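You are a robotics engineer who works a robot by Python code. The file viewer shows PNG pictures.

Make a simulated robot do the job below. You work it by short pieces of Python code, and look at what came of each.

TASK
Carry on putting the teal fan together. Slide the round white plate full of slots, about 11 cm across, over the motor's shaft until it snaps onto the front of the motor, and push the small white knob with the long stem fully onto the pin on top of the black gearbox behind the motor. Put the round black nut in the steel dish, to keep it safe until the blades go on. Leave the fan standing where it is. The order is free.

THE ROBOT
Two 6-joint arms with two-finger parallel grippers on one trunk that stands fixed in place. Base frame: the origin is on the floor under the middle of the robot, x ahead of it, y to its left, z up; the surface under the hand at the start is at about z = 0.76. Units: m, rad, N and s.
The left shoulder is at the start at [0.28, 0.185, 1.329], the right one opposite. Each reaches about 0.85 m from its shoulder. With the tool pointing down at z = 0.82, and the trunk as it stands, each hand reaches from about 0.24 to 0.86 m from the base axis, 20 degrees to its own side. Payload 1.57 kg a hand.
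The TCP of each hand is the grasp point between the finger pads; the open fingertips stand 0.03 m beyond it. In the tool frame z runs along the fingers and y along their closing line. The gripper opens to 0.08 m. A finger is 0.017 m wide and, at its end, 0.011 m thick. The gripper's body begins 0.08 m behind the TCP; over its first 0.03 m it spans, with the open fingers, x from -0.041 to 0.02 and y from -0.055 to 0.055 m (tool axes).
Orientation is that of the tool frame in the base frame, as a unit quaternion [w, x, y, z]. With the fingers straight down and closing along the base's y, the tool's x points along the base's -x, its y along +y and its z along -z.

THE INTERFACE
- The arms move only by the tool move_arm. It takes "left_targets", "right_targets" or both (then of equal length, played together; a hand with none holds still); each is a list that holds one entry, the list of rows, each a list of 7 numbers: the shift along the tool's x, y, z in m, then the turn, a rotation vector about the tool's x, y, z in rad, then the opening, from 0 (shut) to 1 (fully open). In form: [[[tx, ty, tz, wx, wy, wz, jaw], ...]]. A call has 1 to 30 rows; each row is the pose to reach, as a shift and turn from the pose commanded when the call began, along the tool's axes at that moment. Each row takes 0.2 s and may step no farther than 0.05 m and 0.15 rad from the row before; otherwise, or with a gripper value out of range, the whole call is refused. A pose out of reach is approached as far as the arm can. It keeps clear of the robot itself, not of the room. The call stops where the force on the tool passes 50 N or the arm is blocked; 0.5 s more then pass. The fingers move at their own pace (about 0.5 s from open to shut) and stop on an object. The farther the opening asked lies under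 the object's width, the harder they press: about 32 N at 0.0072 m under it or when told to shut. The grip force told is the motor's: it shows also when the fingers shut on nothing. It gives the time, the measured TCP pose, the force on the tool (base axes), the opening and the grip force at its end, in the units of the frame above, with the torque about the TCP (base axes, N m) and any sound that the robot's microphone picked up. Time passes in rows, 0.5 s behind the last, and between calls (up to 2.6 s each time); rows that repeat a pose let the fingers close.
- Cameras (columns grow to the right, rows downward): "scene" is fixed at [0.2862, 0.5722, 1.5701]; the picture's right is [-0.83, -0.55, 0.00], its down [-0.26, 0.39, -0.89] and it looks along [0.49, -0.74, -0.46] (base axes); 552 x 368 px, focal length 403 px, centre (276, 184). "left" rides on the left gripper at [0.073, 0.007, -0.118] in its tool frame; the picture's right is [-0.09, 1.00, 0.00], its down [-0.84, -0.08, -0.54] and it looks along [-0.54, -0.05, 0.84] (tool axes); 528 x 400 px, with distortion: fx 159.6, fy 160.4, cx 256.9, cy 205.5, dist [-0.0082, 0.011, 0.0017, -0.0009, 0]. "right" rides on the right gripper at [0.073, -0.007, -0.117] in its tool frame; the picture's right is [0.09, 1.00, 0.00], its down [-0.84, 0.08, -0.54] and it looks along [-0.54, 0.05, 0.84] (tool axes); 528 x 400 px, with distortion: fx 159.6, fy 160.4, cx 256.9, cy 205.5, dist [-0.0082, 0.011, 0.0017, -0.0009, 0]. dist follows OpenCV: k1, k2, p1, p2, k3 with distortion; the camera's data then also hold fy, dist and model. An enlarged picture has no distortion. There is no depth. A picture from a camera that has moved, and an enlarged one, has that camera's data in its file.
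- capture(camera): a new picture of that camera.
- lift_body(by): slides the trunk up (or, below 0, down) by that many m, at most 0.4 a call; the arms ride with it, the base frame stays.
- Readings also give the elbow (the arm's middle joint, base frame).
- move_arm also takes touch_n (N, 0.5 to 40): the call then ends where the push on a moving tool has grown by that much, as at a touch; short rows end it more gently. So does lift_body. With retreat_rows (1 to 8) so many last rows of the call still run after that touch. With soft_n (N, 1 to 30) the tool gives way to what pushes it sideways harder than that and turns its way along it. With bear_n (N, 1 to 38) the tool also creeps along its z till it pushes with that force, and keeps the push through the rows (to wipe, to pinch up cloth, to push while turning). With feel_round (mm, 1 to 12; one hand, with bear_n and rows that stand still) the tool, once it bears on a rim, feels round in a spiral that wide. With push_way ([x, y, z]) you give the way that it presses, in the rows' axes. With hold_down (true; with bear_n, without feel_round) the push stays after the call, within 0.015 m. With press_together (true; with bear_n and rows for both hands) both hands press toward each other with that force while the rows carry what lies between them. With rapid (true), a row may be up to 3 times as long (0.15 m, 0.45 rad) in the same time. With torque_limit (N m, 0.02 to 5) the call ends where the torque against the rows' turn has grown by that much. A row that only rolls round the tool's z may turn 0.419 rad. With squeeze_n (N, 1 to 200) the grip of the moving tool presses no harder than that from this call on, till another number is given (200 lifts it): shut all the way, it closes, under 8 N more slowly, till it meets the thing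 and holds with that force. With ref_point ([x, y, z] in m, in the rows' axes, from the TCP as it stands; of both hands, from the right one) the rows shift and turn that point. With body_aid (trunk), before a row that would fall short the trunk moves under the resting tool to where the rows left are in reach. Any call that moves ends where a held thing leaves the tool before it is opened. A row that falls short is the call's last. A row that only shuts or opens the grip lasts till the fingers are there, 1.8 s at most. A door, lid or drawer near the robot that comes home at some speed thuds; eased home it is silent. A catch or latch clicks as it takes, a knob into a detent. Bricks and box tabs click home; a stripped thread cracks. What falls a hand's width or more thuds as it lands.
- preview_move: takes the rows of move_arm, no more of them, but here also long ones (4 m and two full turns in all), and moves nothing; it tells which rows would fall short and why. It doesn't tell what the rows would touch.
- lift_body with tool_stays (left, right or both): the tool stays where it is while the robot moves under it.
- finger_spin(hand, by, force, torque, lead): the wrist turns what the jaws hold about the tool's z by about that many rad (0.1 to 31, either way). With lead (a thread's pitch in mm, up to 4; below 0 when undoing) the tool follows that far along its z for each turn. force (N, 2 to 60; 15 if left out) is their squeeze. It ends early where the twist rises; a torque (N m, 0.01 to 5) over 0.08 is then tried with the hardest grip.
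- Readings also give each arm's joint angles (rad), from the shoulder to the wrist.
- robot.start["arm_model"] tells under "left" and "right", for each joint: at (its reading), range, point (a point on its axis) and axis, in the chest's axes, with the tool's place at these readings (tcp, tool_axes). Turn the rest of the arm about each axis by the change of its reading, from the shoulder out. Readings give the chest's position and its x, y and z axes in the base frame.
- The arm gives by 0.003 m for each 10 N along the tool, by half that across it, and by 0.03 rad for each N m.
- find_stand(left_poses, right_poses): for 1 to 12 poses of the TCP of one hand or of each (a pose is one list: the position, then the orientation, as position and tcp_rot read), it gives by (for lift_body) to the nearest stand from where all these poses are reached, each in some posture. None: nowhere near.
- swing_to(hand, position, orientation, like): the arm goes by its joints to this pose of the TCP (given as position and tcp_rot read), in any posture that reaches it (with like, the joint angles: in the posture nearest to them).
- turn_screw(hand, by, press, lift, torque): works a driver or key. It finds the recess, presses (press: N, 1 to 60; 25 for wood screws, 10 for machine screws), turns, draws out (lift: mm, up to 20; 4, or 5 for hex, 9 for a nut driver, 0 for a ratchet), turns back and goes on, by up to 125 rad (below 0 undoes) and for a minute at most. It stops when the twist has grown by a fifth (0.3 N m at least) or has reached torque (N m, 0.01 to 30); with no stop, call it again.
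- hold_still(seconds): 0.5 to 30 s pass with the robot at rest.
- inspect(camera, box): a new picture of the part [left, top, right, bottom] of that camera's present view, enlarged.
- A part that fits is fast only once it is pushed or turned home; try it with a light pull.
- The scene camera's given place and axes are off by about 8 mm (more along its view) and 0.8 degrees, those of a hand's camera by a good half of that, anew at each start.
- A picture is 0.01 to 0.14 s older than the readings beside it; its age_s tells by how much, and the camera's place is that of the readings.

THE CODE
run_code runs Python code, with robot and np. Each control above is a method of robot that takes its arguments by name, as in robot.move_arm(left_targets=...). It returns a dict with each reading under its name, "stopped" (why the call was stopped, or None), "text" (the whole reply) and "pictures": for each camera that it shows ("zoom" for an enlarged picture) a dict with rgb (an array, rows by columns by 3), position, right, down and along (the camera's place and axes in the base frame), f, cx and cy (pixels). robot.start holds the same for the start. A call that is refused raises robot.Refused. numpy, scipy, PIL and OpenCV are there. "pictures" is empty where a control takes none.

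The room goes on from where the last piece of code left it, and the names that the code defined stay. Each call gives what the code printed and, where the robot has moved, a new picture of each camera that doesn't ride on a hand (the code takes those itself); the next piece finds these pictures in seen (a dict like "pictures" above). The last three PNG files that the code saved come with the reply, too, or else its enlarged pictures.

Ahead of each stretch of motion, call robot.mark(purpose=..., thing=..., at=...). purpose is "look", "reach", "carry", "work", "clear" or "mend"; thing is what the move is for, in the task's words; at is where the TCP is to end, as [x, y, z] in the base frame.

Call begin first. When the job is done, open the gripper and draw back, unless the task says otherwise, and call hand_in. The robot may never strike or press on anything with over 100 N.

Request:
begin()

```text
The code runs in /workdir/runs/start0.
clock: 0.0
left_position: [0.5598, 0.2406, 1.3799]
left_tcp_rot: [-0.001, 0.0, 1.0, 0.0]
left_wrist_force: [-0.5, 0.5, -0.5]
left_wrist_torque: [0.01, 0.01, -0.02]
left_width: 0.0799
left_grip_force: 0.0
left_joint angles: [0.197, -0.119, 0.0, 1.995, 0.0, 1.265, -0.197]
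left_elbow: [0.2794, 0.1842, 1.6579]
right_position: [0.5588, -0.2439, 1.4623]
right_tcp_rot: [0.0, 0.0, 1.0, 0.0]
right_wrist_force: [0.0, 0.2, -0.1]
right_wrist_torque: [-0.03, -0.02, 0.03]
right_width: 0.0799
right_grip_force: 0.1
right_joint angles: [0.209, -0.133, 0.0, 1.733, 0.0, 1.541, -0.209]
right_elbow: [0.273, -0.1835, 1.6586]
trunk travel left (down, up): [-0.924, 0.066]
chest position: [0.2801, -0.0005, 1.3292]
chest axes: [[1.0, 0.0002, -0.0001], [-0.0002, 1.0, 0.0], [0.0001, 0.0, 1.0]]
at 0 s; pictures: scene
```

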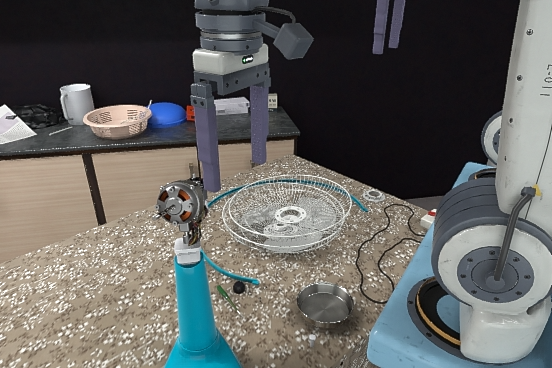

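```python
from PIL import Image
import json
print({k:v for k,v in robot.start.items() if k not in('pictures','text')})
def save(p,name,s=1):
    im=Image.fromarray(np.asarray(p['rgb']).astype(np.uint8))
    if s!=1: im=im.resize((int(im.width*s),int(im.height*s)),Image.LANCZOS)
    im.save(name)
P={}
for c in ['scene','left','right']:
    r=robot.capture(camera=c)
    p=r['pictures'][c]; P[c+'0']=p
    print(c,{k:v for k,v in p.items() if k!='rgb'})
    save(p,c+'0.png',2)
```

```text
{'stopped': None, 'clock': 0.0, 'left_position': [0.5598, 0.2406, 1.3799], 'left_tcp_rot': [-0.001, 0.0, 1.0, 0.0], 'left_wrist_force': [-0.5, 0.5, -0.5], 'left_wrist_torque': [0.01, 0.01, -0.02], 'left_width': 0.0799, 'left_grip_force': 0.0, 'left_joint angles': [0.197, -0.119, 0.0, 1.995, 0.0, 1.265, -0.197], 'left_elbow': [0.2794, 0.1842, 1.6579], 'right_position': [0.5588, -0.2439, 1.4623], 'right_tcp_rot': [0.0, 0.0, 1.0, 0.0], 'right_wrist_force': [0.0, 0.2, -0.1], 'right_wrist_torque': [-0.03, -0.02, 0.03], 'right_width': 0.0799, 'right_grip_force': 0.1, 'right_joint angles': [0.209, -0.133, 0.0, 1.733, 0.0, 1.541, -0.209], 'right_elbow': [0.273, -0.1835, 1.6586], 'trunk travel left (down, up)': [-0.924, 0.066], 'chest position': [0.2801, -0.0005, 1.3292], 'chest axes': [[1.0, 0.0002, -0.0001], [-0.0002, 1.0, 0.0], [0.0001, 0.0, 1.0]], 'arm_model': {'left': {'at': [0.19809, -0.11816, 0.0, 1.99474, 0.0, 1.26501, -0.19775], 'range': [[-1.95477, 1.95477], [-0.31416, 2.70526], [0.0, 0.0], [0.03491, 2.56563], [-2.86234, 2.86234], [-2.00713, 2.00713], [-3.00197, 3.00197]], 'point': [[-0.0001, 0.185, -0.0999], [-0.0001, 0.185, 0.0001], [-0.0115, 0.1827, 0.098], [-0.0035, 0.1843, 0.3306], [0.0941, 0.2039, 0.3364], [0.2794, 0.2411, 0.2767], [0.2794, 0.2411, 0.2067]], 'axis': [[-0.0001, 0.0,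 1.0], [-0.1967, 0.9805, 0.0], [0.0, 0.0, 0.0], [-0.1967, 0.9805, 0.0], [-0.935, -0.1876, 0.3011], [-0.1967, 0.9805, 0.0001], [0.0001, 0.0, 1.0]], 'slides': [False, False, False, False, False, False, False], 'tcp': [0.2794, 0.2411, 0.0517], 'tool_axes': [[-1.0, -0.0002, 0.0001], [-0.0002, 1.0, 0.0], [-0.0001, 0.0, -1.0]]}, 'right': {'at': [0.20996, -0.13282, 0.0, 1.73294, 0.0, 1.54147, -0.20979], 'range': [[-1.95477, 1.95477], [-0.31416, 2.70526], [0.0, 0.0], [0.03491, 2.56563], [-2.86234, 2.86234], [-2.00713, 2.00713], [-3.00197, 3.00197]], 'point': [[-0.0001, -0.185, -0.0999], [-0.0001, -0.185, 0.0001], [-0.0129, -0.1823, 0.0978], [-0.0083, -0.1833, 0.3305], [0.0839, -0.2029, 0.3633], [0.2776, -0.2442, 0.3575], [0.2776, -0.2442, 0.2875]], 'axis': [[0.0001, 0.0, -1.0], [0.2085, 0.978, 0.0], [0.0, 0.0, 0.0], [0.2085, 0.978, 0.0], [0.9776, -0.2084, -0.0292], [0.2085, 0.978, 0.0001], [0.0002, 0.0, -1.0]], 'slides': [False, False, False, False, False, False, False], 'tcp': [0.2777, -0.2442, 0.1325], 'tool_axes': [[-1.0, 0.0003, -0.0002], [0.0003, 1.0, 0.0], [0.0002, 0.0, -1.0]]}}}
scene {'position': array([0.2862, 0.5722, 1.5701]), 'right': array([-0.8337, -0.5523,  0.    ]), 'down': array([-0.2562,  0.3868, -0.8859]), 'along': array([ 0.4892, -0.7385, -0.4639]), 'f': 402.9, 'cx': 276.0, 'cy': 184.0, 'age_s': 0.049}
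left {'position': array([0.4847, 0.2479, 1.497 ]), 'right': array([9.120e-02, 9.958e-01, 9.000e-04]), 'down': array([ 0.8374, -0.0772,  0.5411]), 'along': array([ 0.5389, -0.0486, -0.8409]), 'f': 159.6, 'cx': 256.9, 'cy': 205.5, 'fy': 160.4, 'dist': array([-0.0082,  0.011 ,  0.0017, -0.0009,  0.    ]), 'model': 'radial', 'age_s': 0.051}
right {'position': array([ 0.4849, -0.251 ,  1.5781]), 'right': array([-9.200e-02,  9.958e-01,  4.000e-04]), 'down': array([0.8382, 0.0773, 0.5399]), 'along': array([ 0.5375,  0.05  , -0.8418]), 'f': 159.6, 'cx': 256.9, 'cy': 205.5, 'fy': 160.4, 'dist': array([-0.0082,  0.011 ,  0.0017, -0.0009,  0.    ]), 'model': 'radial', 'age_s': 0.029}
at 0 s; pictures: scene0.png, left0.png, right0.png
```

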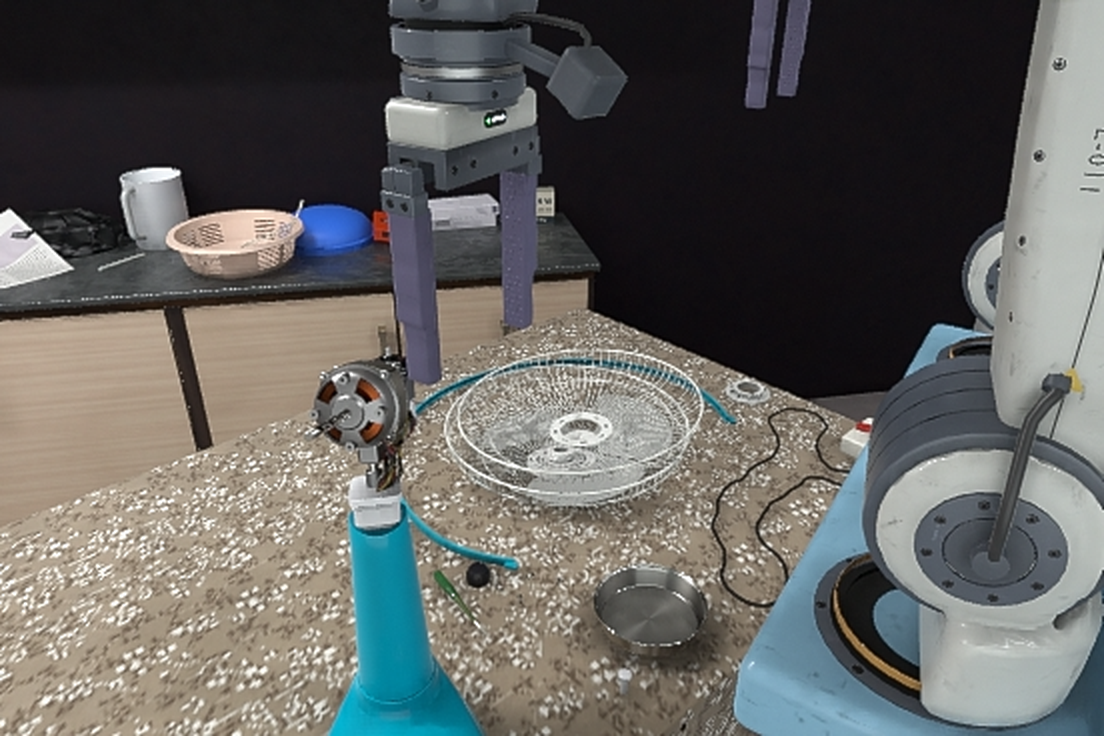

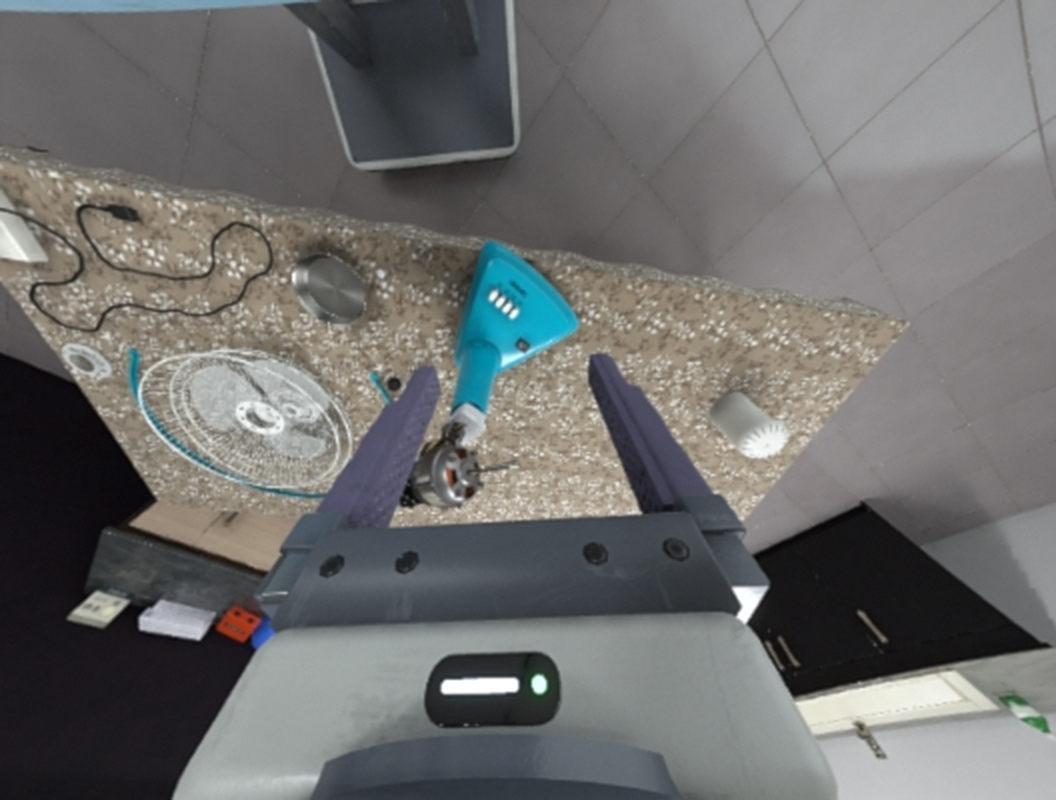

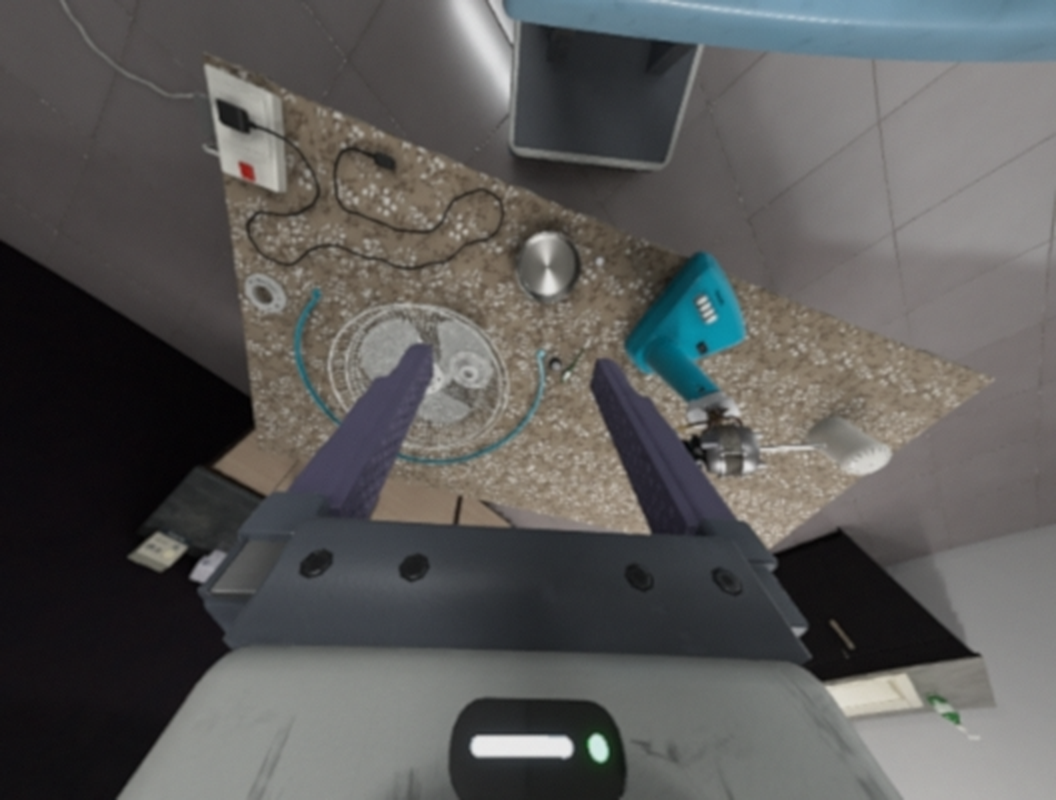

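```python
Z={}
def zoom(cam,box,name):
    r=robot.inspect(camera=cam,box=list(box))
    p=r['pictures']['zoom']; Z[name]=p
    print(name,p['rgb'].shape,{k:(np.round(v,4).tolist() if not isinstance(v,str) else v) for k,v in p.items() if k!='rgb'})
    save(p,name+'.png', 1.5 if p['rgb'].shape[1]<700 else 1)
    return p
zoom('scene',[130,150,240,260],'s_motor')
zoom('scene',[340,170,410,220],'s_plate')
zoom('scene',[210,265,360,365],'s_dish')
```

```text
s_motor (368, 552, 3) {'position': [0.2862, 0.5722, 1.5701], 'right': [-0.8337, -0.5523, 0.0], 'down': [-0.2562, 0.3868, -0.8859], 'along': [0.4892, -0.7385, -0.4639], 'f': 1347.8, 'cx': 580.4, 'cy': 113.7, 'age_s': 0.049}
s_plate (368, 552, 3) {'position': [0.2862, 0.5722, 1.5701], 'right': [-0.8337, -0.5523, 0.0], 'down': [-0.2562, 0.3868, -0.8859], 'along': [0.4892, -0.7385, -0.4639], 'f': 2965.2, 'cx': -452.6, 'cy': 103.0, 'age_s': 0.049}
s_dish (368, 552, 3) {'position': [0.2862, 0.5722, 1.5701], 'right': [-0.8337, -0.5523, 0.0], 'down': [-0.2562, 0.3868, -0.8859], 'along': [0.4892, -0.7385, -0.4639], 'f': 1482.6, 'cx': 242.9, 'cy': -298.1, 'age_s': 0.049}
at 0 s; pictures: s_motor.png, s_plate.png, s_dish.png
```

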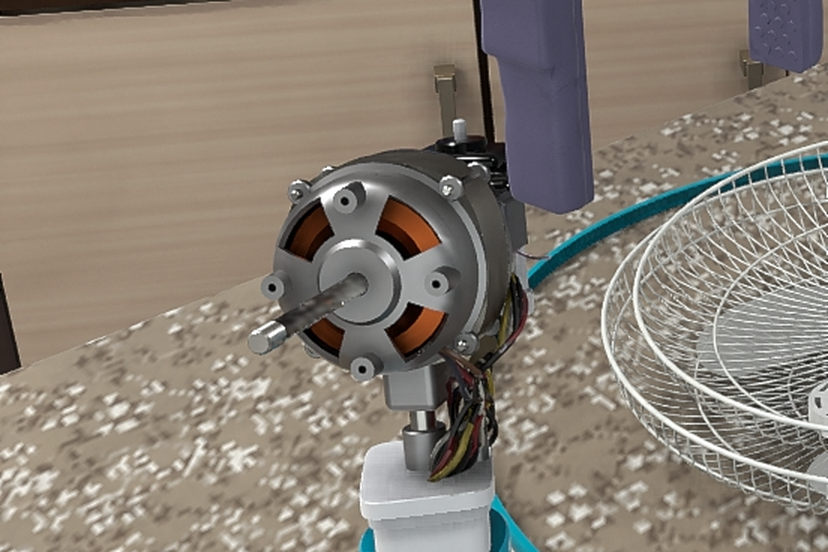

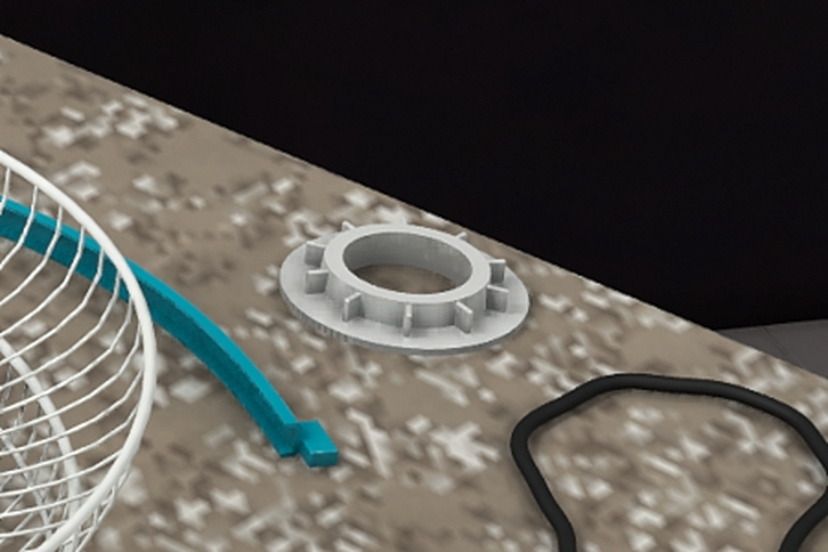

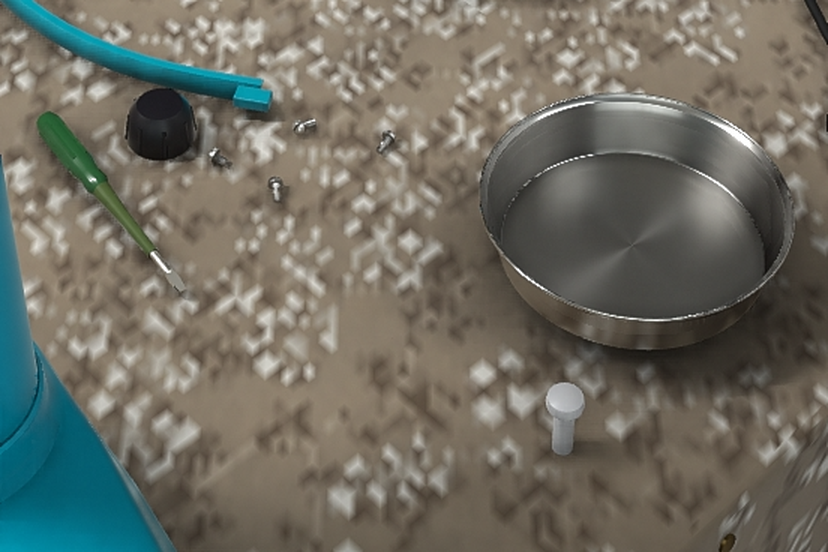

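```python
zoom('left',[335,180,415,240],'l_white')
zoom('right',[385,195,465,255],'r_white')
zoom('scene',[215,165,365,265],'s_guard')
```

```text
l_white (399, 528, 3) {'position': [0.4847, 0.2479, 1.497], 'right': [0.0912, 0.9958, 0.0009], 'down': [0.8374, -0.0772, 0.5411], 'along': [0.5389, -0.0486, -0.8409], 'f': 1055.4, 'cx': -517.8, 'cy': 170.9, 'age_s': 0.051}
r_white (399, 528, 3) {'position': [0.4849, -0.251, 1.5781], 'right': [-0.092, 0.9958, 0.0004], 'down': [0.8382, 0.0773, 0.5399], 'along': [0.5375, 0.05, -0.8418], 'f': 1064.4, 'cx': -848.8, 'cy': 71.8, 'age_s': 0.029}
s_guard (368, 552, 3) {'position': [0.2862, 0.5722, 1.5701], 'right': [-0.8337, -0.5523, 0.0], 'down': [-0.2562, 0.3868, -0.8859], 'along': [0.4892, -0.7385, -0.4639], 'f': 1482.6, 'cx': 224.5, 'cy': 69.9, 'age_s': 0.049}
at 0 s; pictures: l_white.png, r_white.png, s_guard.png
```

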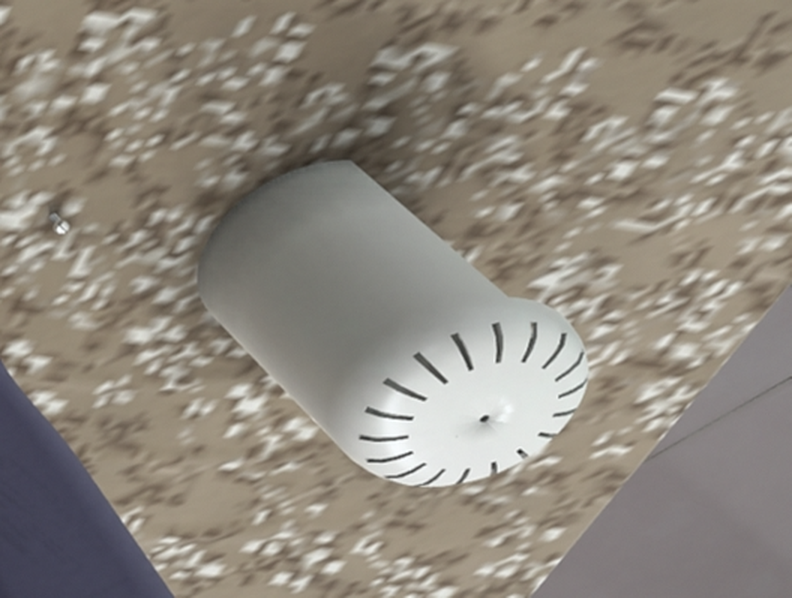

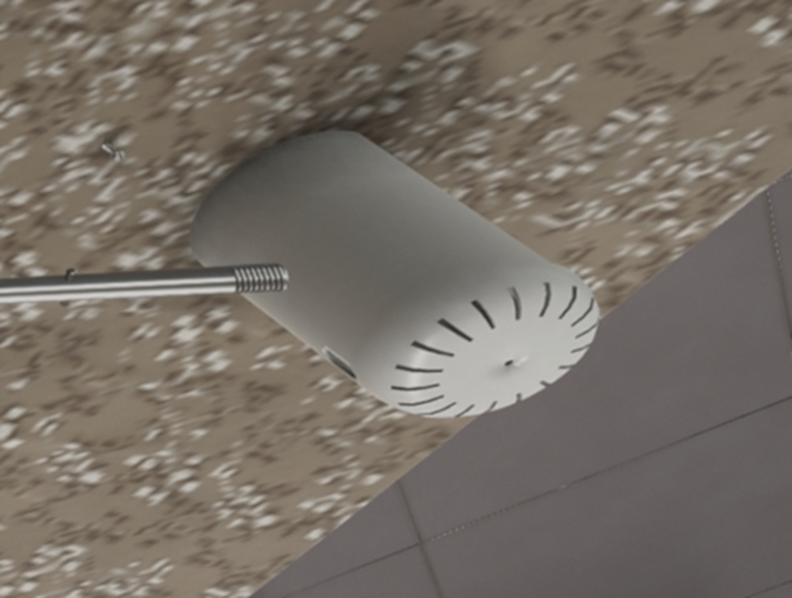

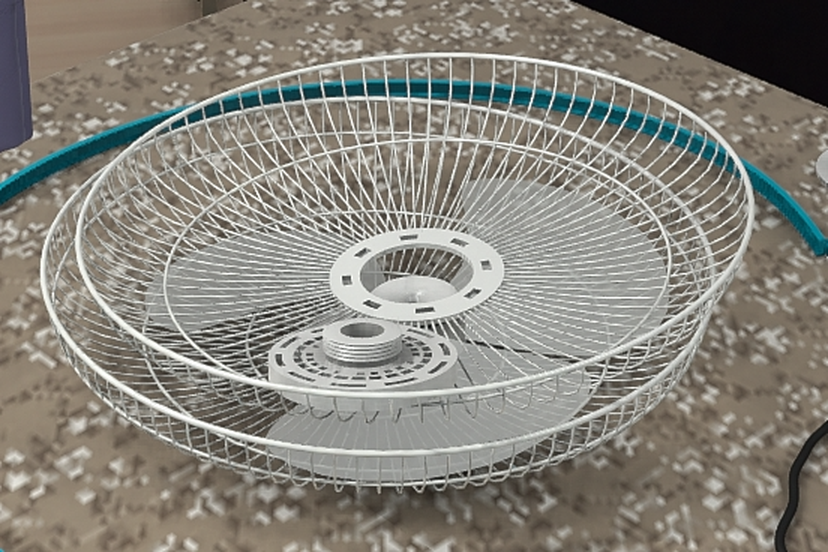

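```python
zoom('scene',[255,210,310,250],'s_pl')
zoom('right',[210,165,258,203],'r_pl')
zoom('left',[122,185,172,225],'l_pl')
```

```text
s_pl (368, 552, 3) {'position': [0.2862, 0.5722, 1.5701], 'right': [-0.8337, -0.5523, 0.0], 'down': [-0.2562, 0.3868, -0.8859], 'along': [0.4892, -0.7385, -0.4639], 'f': 3706.5, 'cx': 216.2, 'cy': -239.2, 'age_s': 0.049}
r_pl (399, 528, 3) {'position': [0.4849, -0.251, 1.5781], 'right': [-0.092, 0.9958, 0.0004], 'down': [0.8382, 0.0773, 0.5399], 'along': [0.5375, 0.05, -0.8418], 'f': 1680.8, 'cx': 505.0, 'cy': 425.1, 'age_s': 0.029}
l_pl (399, 528, 3) {'position': [0.4847, 0.2479, 1.497], 'right': [0.0912, 0.9958, 0.0009], 'down': [0.8374, -0.0772, 0.5411], 'along': [0.5389, -0.0486, -0.8409], 'f': 1597.6, 'cx': 1362.8, 'cy': 205.7, 'age_s': 0.051}
at 0 s; pictures: s_pl.png, r_pl.png, l_pl.png
```

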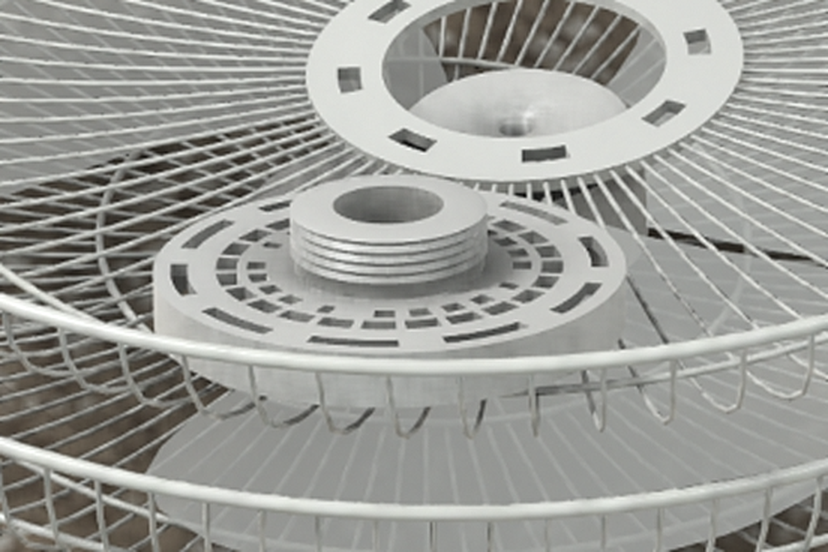

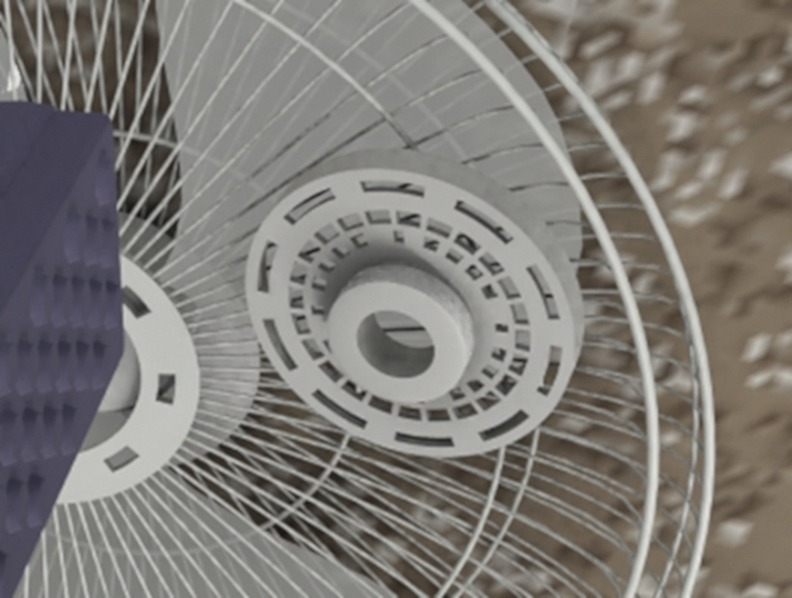

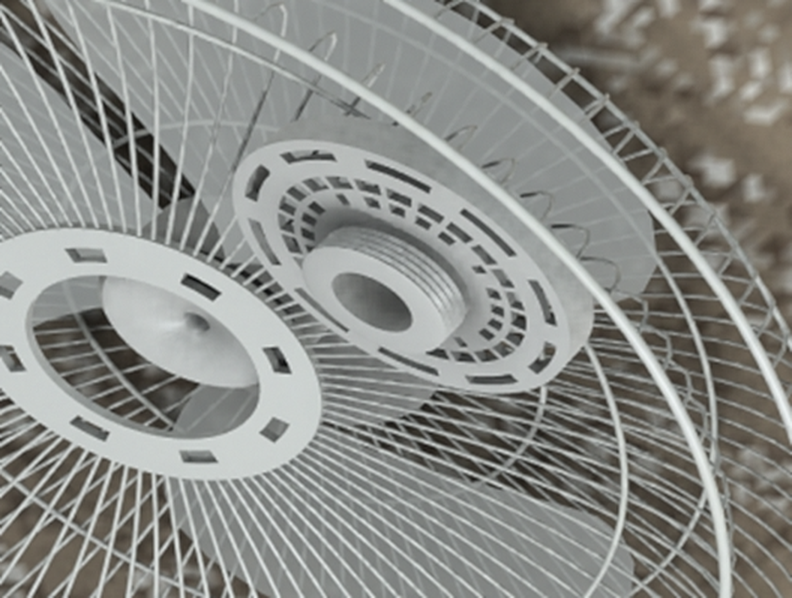

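```python
zoom('left',[195,205,265,258],'l_motor')
zoom('right',[335,190,415,250],'r_motor')
zoom('scene',[145,165,220,235],'s_motor2')
```

```text
l_motor (399, 528, 3) {'position': [0.4847, 0.2479, 1.497], 'right': [0.0912, 0.9958, 0.0009], 'down': [0.8374, -0.0772, 0.5411], 'along': [0.5389, -0.0486, -0.8409], 'f': 1202.8, 'cx': 466.6, 'cy': 4.9, 'age_s': 0.051}
r_motor (399, 528, 3) {'position': [0.4849, -0.251, 1.5781], 'right': [-0.092, 0.9958, 0.0004], 'down': [0.8382, 0.0773, 0.5399], 'along': [0.5375, 0.05, -0.8418], 'f': 1055.4, 'cx': -517.8, 'cy': 105.2, 'age_s': 0.029}
s_motor2 (368, 552, 3) {'position': [0.2862, 0.5722, 1.5701], 'right': [-0.8337, -0.5523, 0.0], 'down': [-0.2562, 0.3868, -0.8859], 'along': [0.4892, -0.7385, -0.4639], 'f': 2118.0, 'cx': 767.5, 'cy': 99.9, 'age_s': 0.049}
at 0 s; pictures: l_motor.png, r_motor.png, s_motor2.png
```

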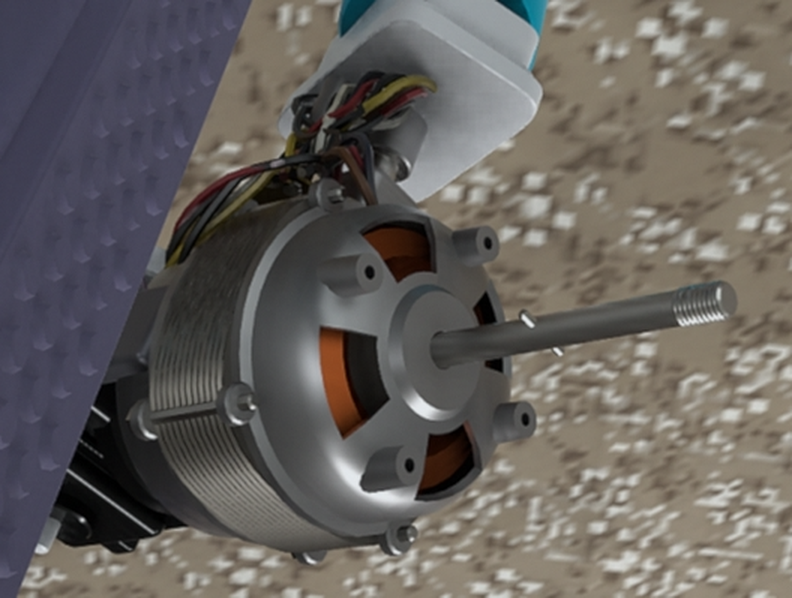

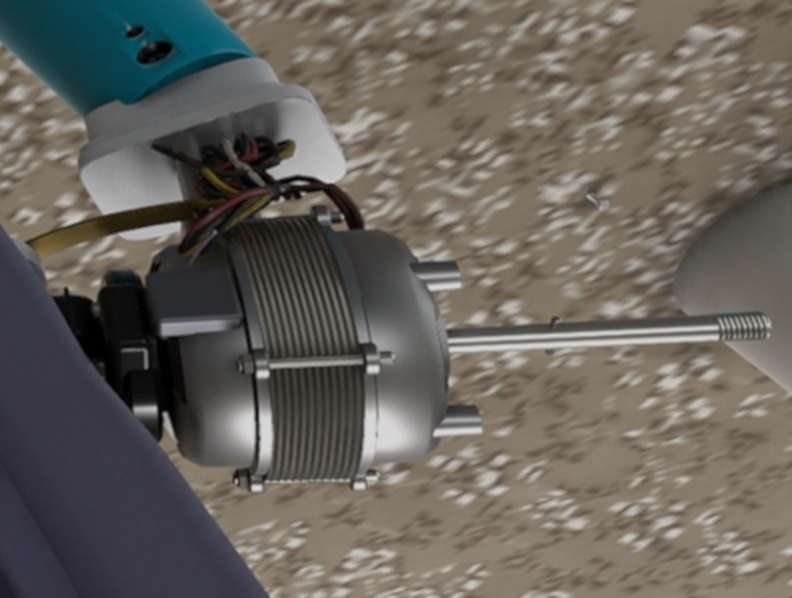

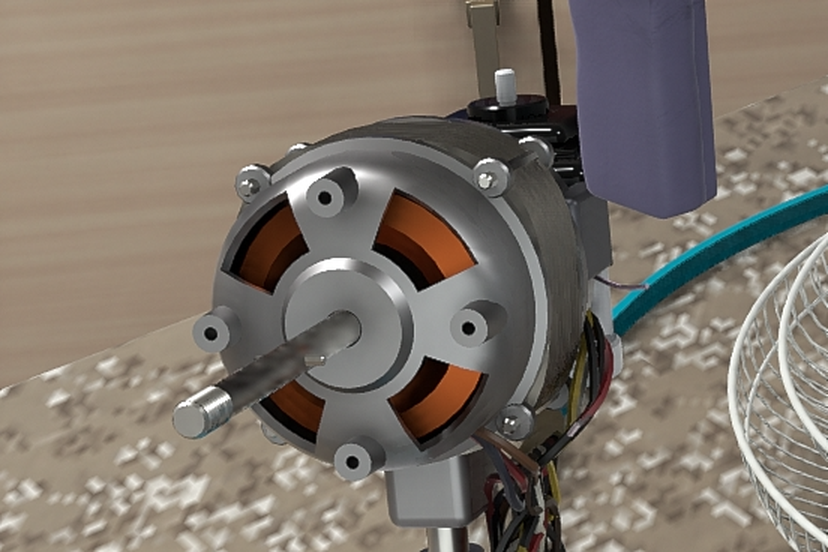

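```python
zoom('left',[135,115,235,205],'l_dish')
zoom('right',[245,110,335,195],'r_dish')
zoom('scene',[290,325,335,355],'s_knob')
```

```text
l_dish (399, 528, 3) {'position': [0.4847, 0.2479, 1.497], 'right': [0.0912, 0.9958, 0.0009], 'down': [0.8374, -0.0772, 0.5411], 'along': [0.5389, -0.0486, -0.8409], 'f': 708.3, 'cx': 582.9, 'cy': 401.3, 'age_s': 0.051}
r_dish (399, 528, 3) {'position': [0.4849, -0.251, 1.5781], 'right': [-0.092, 0.9958, 0.0004], 'down': [0.8382, 0.0773, 0.5399], 'along': [0.5375, 0.05, -0.8418], 'f': 748.6, 'cx': 107.7, 'cy': 448.1, 'age_s': 0.029}
s_knob (368, 552, 3) {'position': [0.2862, 0.5722, 1.5701], 'right': [-0.8337, -0.5523, 0.0], 'down': [-0.2562, 0.3868, -0.8859], 'along': [0.4892, -0.7385, -0.4639], 'f': 4942.0, 'cx': -171.7, 'cy': -1729.6, 'age_s': 0.049}
at 0 s; pictures: l_dish.png, r_dish.png, s_knob.png
```

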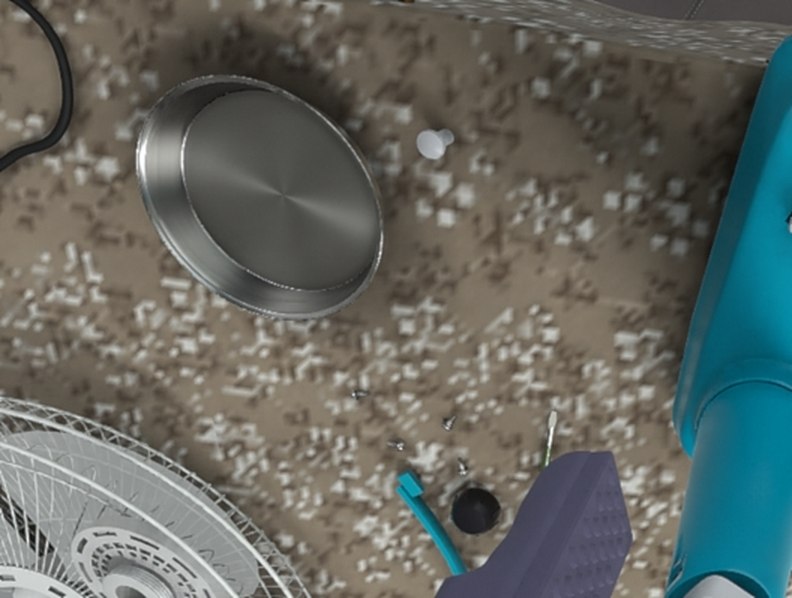

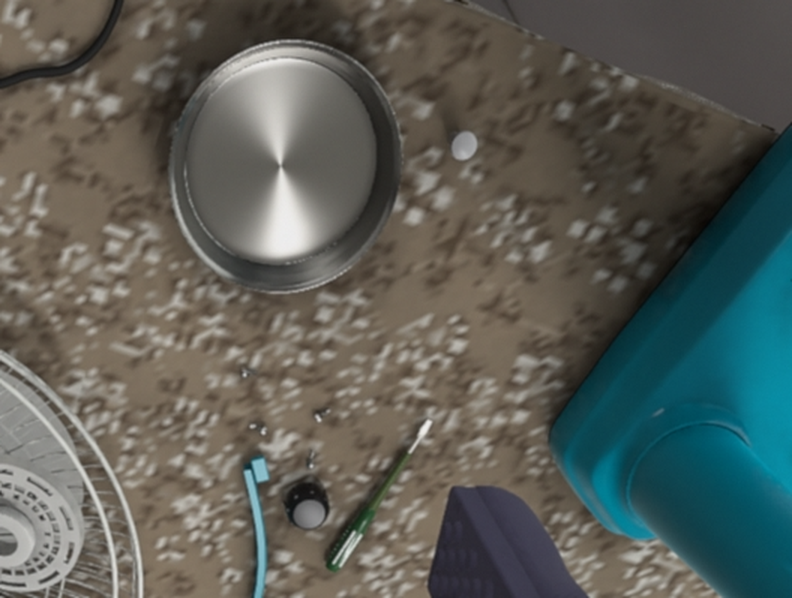

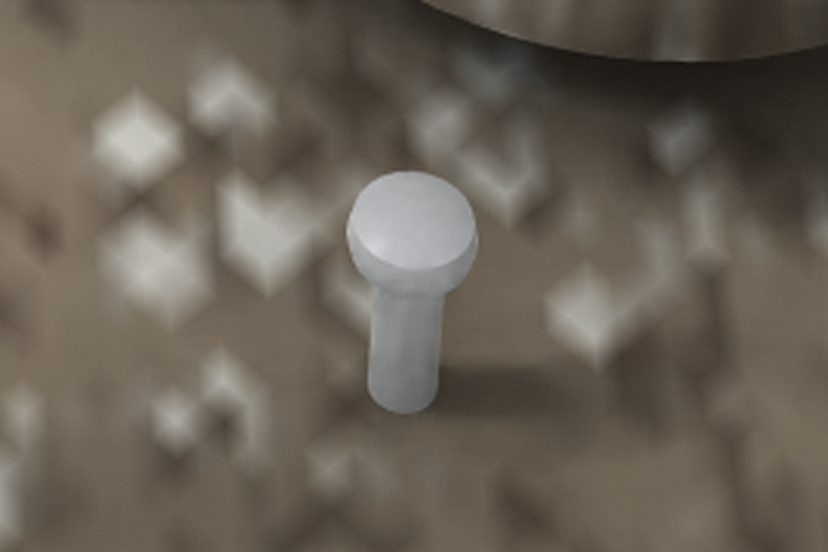

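```python
import cv2
from scipy.spatial.transform import Rotation as Rot
from scipy.optimize import least_squares
np.set_printoptions(precision=4,suppress=True,linewidth=160)
def ray0(p,uv,s=1.5):
    u,v=(uv[0]+0.5)/s,(uv[1]+0.5)/s
    d=np.array(p['right'])*(u-p['cx'])/p['f']+np.array(p['down'])*(v-p['cy'])/p.get('fy',p['f'])+np.array(p['along'])
    return np.array(p['position']),d/np.linalg.norm(d)
def tri_rays(rs):
    A=np.zeros((3,3));b=np.zeros(3)
    for o,d in rs:
        M=np.eye(3)-np.outer(d,d);A+=M;b+=M@o
    x=np.linalg.solve(A,b)
    return x,[round(1000*np.linalg.norm(np.cross(x-o,d)),1) for o,d in rs]
obs={
'tip':[('s_motor2',(188,420)),('l_motor',(727,299)),('r_motor',(770,325))],
'post_top':[('s_motor2',(324,197)),('l_motor',(409,465))],
'post_near':[('s_motor2',(468,328)),('l_motor',(370,272))],
'post_bot':[('s_motor2',(352,463)),('l_motor',(487,244))],
'post_far':[('s_motor2',(210,333)),('l_motor',(525,420))],
'root':[('s_motor2',(343,328)),('l_motor',(440,349))],
'bolt':[('s_motor2',(485,181)),('l_motor',(253,403)),('r_motor',(394,357))],
'pin':[('s_motor2',(505,72)),('l_motor',(38,553))],
'dish':[('s_dish',(631,245)),('l_dish',(284,197)),('r_dish',(281,165))],
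'knob':[('s_knob',(412,218)),('l_dish',(430,145)),('r_dish',(464,146))],
'boss':[('s_pl',(389,204)),('r_pl',(395,343)),('l_pl',(372,302))],
'sdtip':[('s_dish',(183,290)),('l_dish',(554,412)),('r_dish',(429,421))],
'nut':[('s_dish',(160,103)),('l_dish',(474,515)),('r_dish',(309,514))],
'cover':[('l_white',(485,418)),('r_white',(509,362))],
}
X0={}
for k,o in obs.items():
    x,e=tri_rays([ray0(Z[n],uv) for n,uv in o]);X0[k]=x;print(k,x,e)
a=X0['tip']-X0['root'];print(np.linalg.norm(a),a/np.linalg.norm(a))
n=np.cross(X0['post_top']-X0['post_bot'],X0['post_far']-X0['post_near']);print(n/np.linalg.norm(n))
```

```text
tip [0.7376 0.2295 1.2198] [np.float64(9.8), np.float64(3.4), np.float64(7.0)]
post_top [0.7654 0.1644 1.2373] [np.float64(6.5), np.float64(6.5)]
post_near [0.7309 0.1594 1.2144] [np.float64(5.6), np.float64(5.6)]
post_bot [0.7533 0.1771 1.1812] [np.float64(5.7), np.float64(5.7)]
post_far [0.7871 0.1829 1.2051] [np.float64(6.4), np.float64(6.4)]
root [0.76   0.1685 1.2086] [np.float64(6.3), np.float64(6.3)]
bolt [0.7583 0.1248 1.2203] [np.float64(10.1), np.float64(4.5), np.float64(6.5)]
pin [0.8083 0.0664 1.216 ] [np.float64(6.3), np.float64(6.3)]
dish [ 0.6045 -0.1554  0.7758] [np.float64(12.8), np.float64(8.6), np.float64(10.6)]
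knob [ 0.5797 -0.0427  0.7955] [np.float64(12.4), np.float64(8.5), np.float64(10.5)]
boss [ 0.8542 -0.3287  0.8543] [np.float64(14.1), np.float64(7.5), np.float64(9.3)]
sdtip [ 0.7694 -0.0181  0.7706] [np.float64(12.6), np.float64(7.1), np.float64(9.8)]
nut [ 0.8443 -0.0976  0.7855] [np.float64(15.1), np.float64(11.2), np.float64(8.7)]
cover [0.9926 0.7889 0.9151] [np.float64(7.0), np.float64(7.0)]
0.0659258463743822 [-0.3399  0.9251  0.1694]
[-0.3316  0.9021  0.2762]
at 0 s; pictures: none, as the robot has not moved
```

```python
zoom('scene',[175,100,285,200],'s_lf')
zoom('left',[185,165,345,265],'l_f')
zoom('right',[175,160,345,270],'r_f')
```

```text
s_lf (368, 552, 3) {'position': [0.2862, 0.5722, 1.5701], 'right': [-0.8337, -0.5523, 0.0], 'down': [-0.2562, 0.3868, -0.8859], 'along': [0.4892, -0.7385, -0.4639], 'f': 1482.6, 'cx': 445.3, 'cy': 309.1, 'age_s': 0.049}
l_f (399, 528, 3) {'position': [0.4847, 0.2479, 1.497], 'right': [0.0912, 0.9958, 0.0009], 'down': [0.8374, -0.0772, 0.5411], 'along': [0.5389, -0.0486, -0.8409], 'f': 525.3, 'cx': 236.7, 'cy': 168.9, 'age_s': 0.051}
r_f (399, 528, 3) {'position': [0.4849, -0.251, 1.5781], 'right': [-0.092, 0.9958, 0.0004], 'down': [0.8382, 0.0773, 0.5399], 'along': [0.5375, 0.05, -0.8418], 'f': 494.4, 'cx': 253.8, 'cy': 170.7, 'age_s': 0.029}
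at 0 s; pictures: s_lf.png, l_f.png, r_f.png
```

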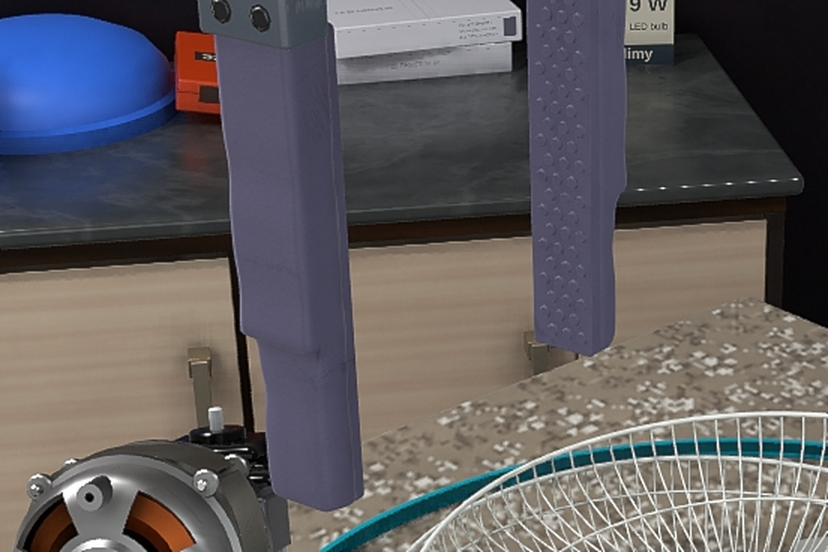

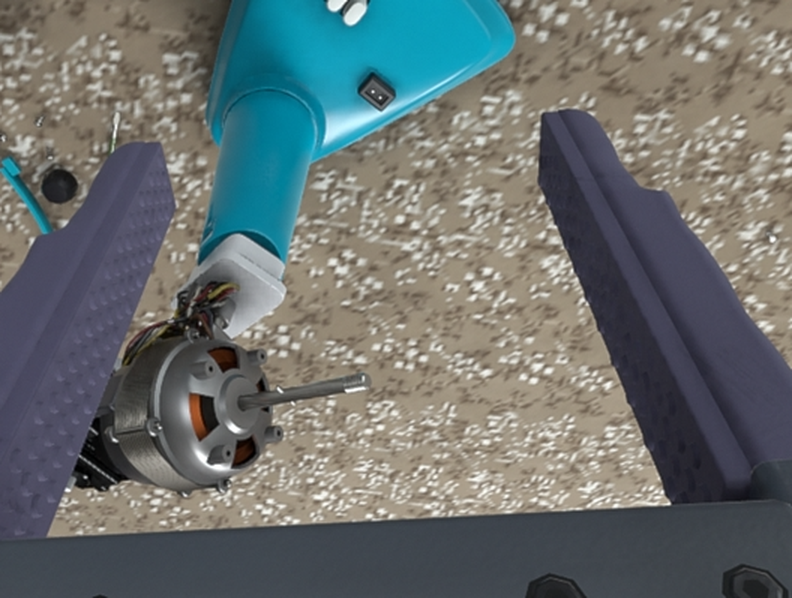

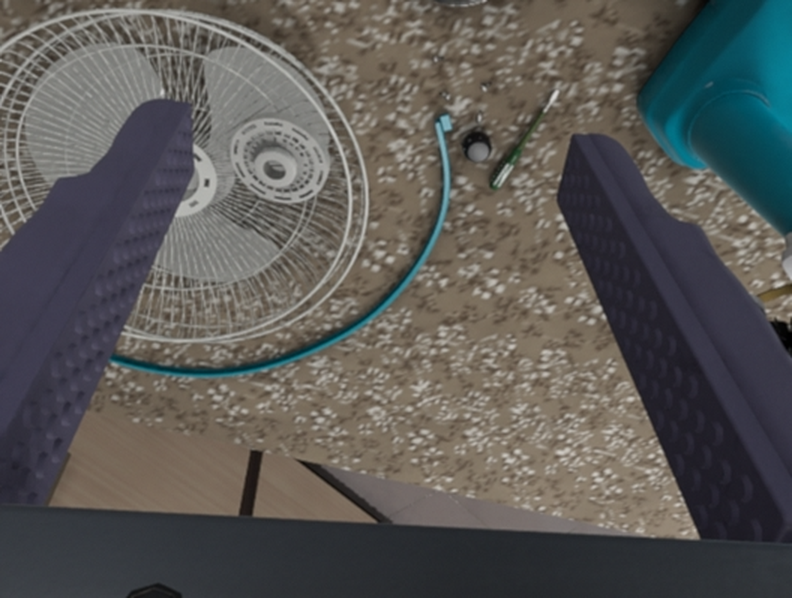

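```python
def zq(cam,box):
    return robot.inspect(camera=cam,box=[float(b) for b in box])['pictures']['zoom']
T0={'scene':[],'left':[],'right':[]}
for x in range(0,440,110):
    for y in (150,220,284):
        T0['scene'].append(zq('scene',[x,y,x+126,y+84]))
for x in range(0,440,72):
    for y in (80,140,200):
        T0['left'].append(zq('left',[x,y,x+88,y+66]))
for x in range(100,450,68):
    for y in (60,125,190):
        T0['right'].append(zq('right',[x,y,x+88,y+66]))
def camR(p): return np.array([p['right'],p['down'],p['along']]).T
def orth(R):
    U,_,V=np.linalg.svd(R);return U@V
def proj_pin(p,X,R=None,o=None):
    R=orth(camR(p)) if R is None else R; o=np.array(p['position']) if o is None else o
    c=(np.asarray(X)-o)@R
    return np.stack([p['cx']+p['f']*c[...,0]/c[...,2],p['cy']+p.get('fy',p['f'])*c[...,1]/c[...,2]],-1)
gx=np.arange(0.35,1.45,0.001);gy=np.arange(-1.0,1.0,0.001)
G=np.stack(list(np.meshgrid(gx,gy,indexing='ij'))+[np.full((len(gx),len(gy)),0.76)],-1)
def ortho(tiles,R=None,o=None,G=G):
    out=np.zeros(G.shape,np.uint8)
    for p in tiles:
        uv=(proj_pin(p,G,R,o)-0.5).astype(np.float32)
        h,w=p['rgb'].shape[:2]
        m=(uv[...,0]>1)&(uv[...,0]<w-2)&(uv[...,1]>1)&(uv[...,1]<h-2)
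        im=cv2.remap(np.asarray(p['rgb']).astype(np.uint8),uv[...,0],uv[...,1],cv2.INTER_LINEAR)
        out[m]=im[m]
    return out
O={c:ortho(T0[c]) for c in T0}
for c in O: Image.fromarray(O[c][::-1,::-1]).resize((1500,825),Image.LANCZOS).save('o_'+c+'.png')
```

```text
at 0 s; pictures: o_scene.png, o_left.png, o_right.png
```

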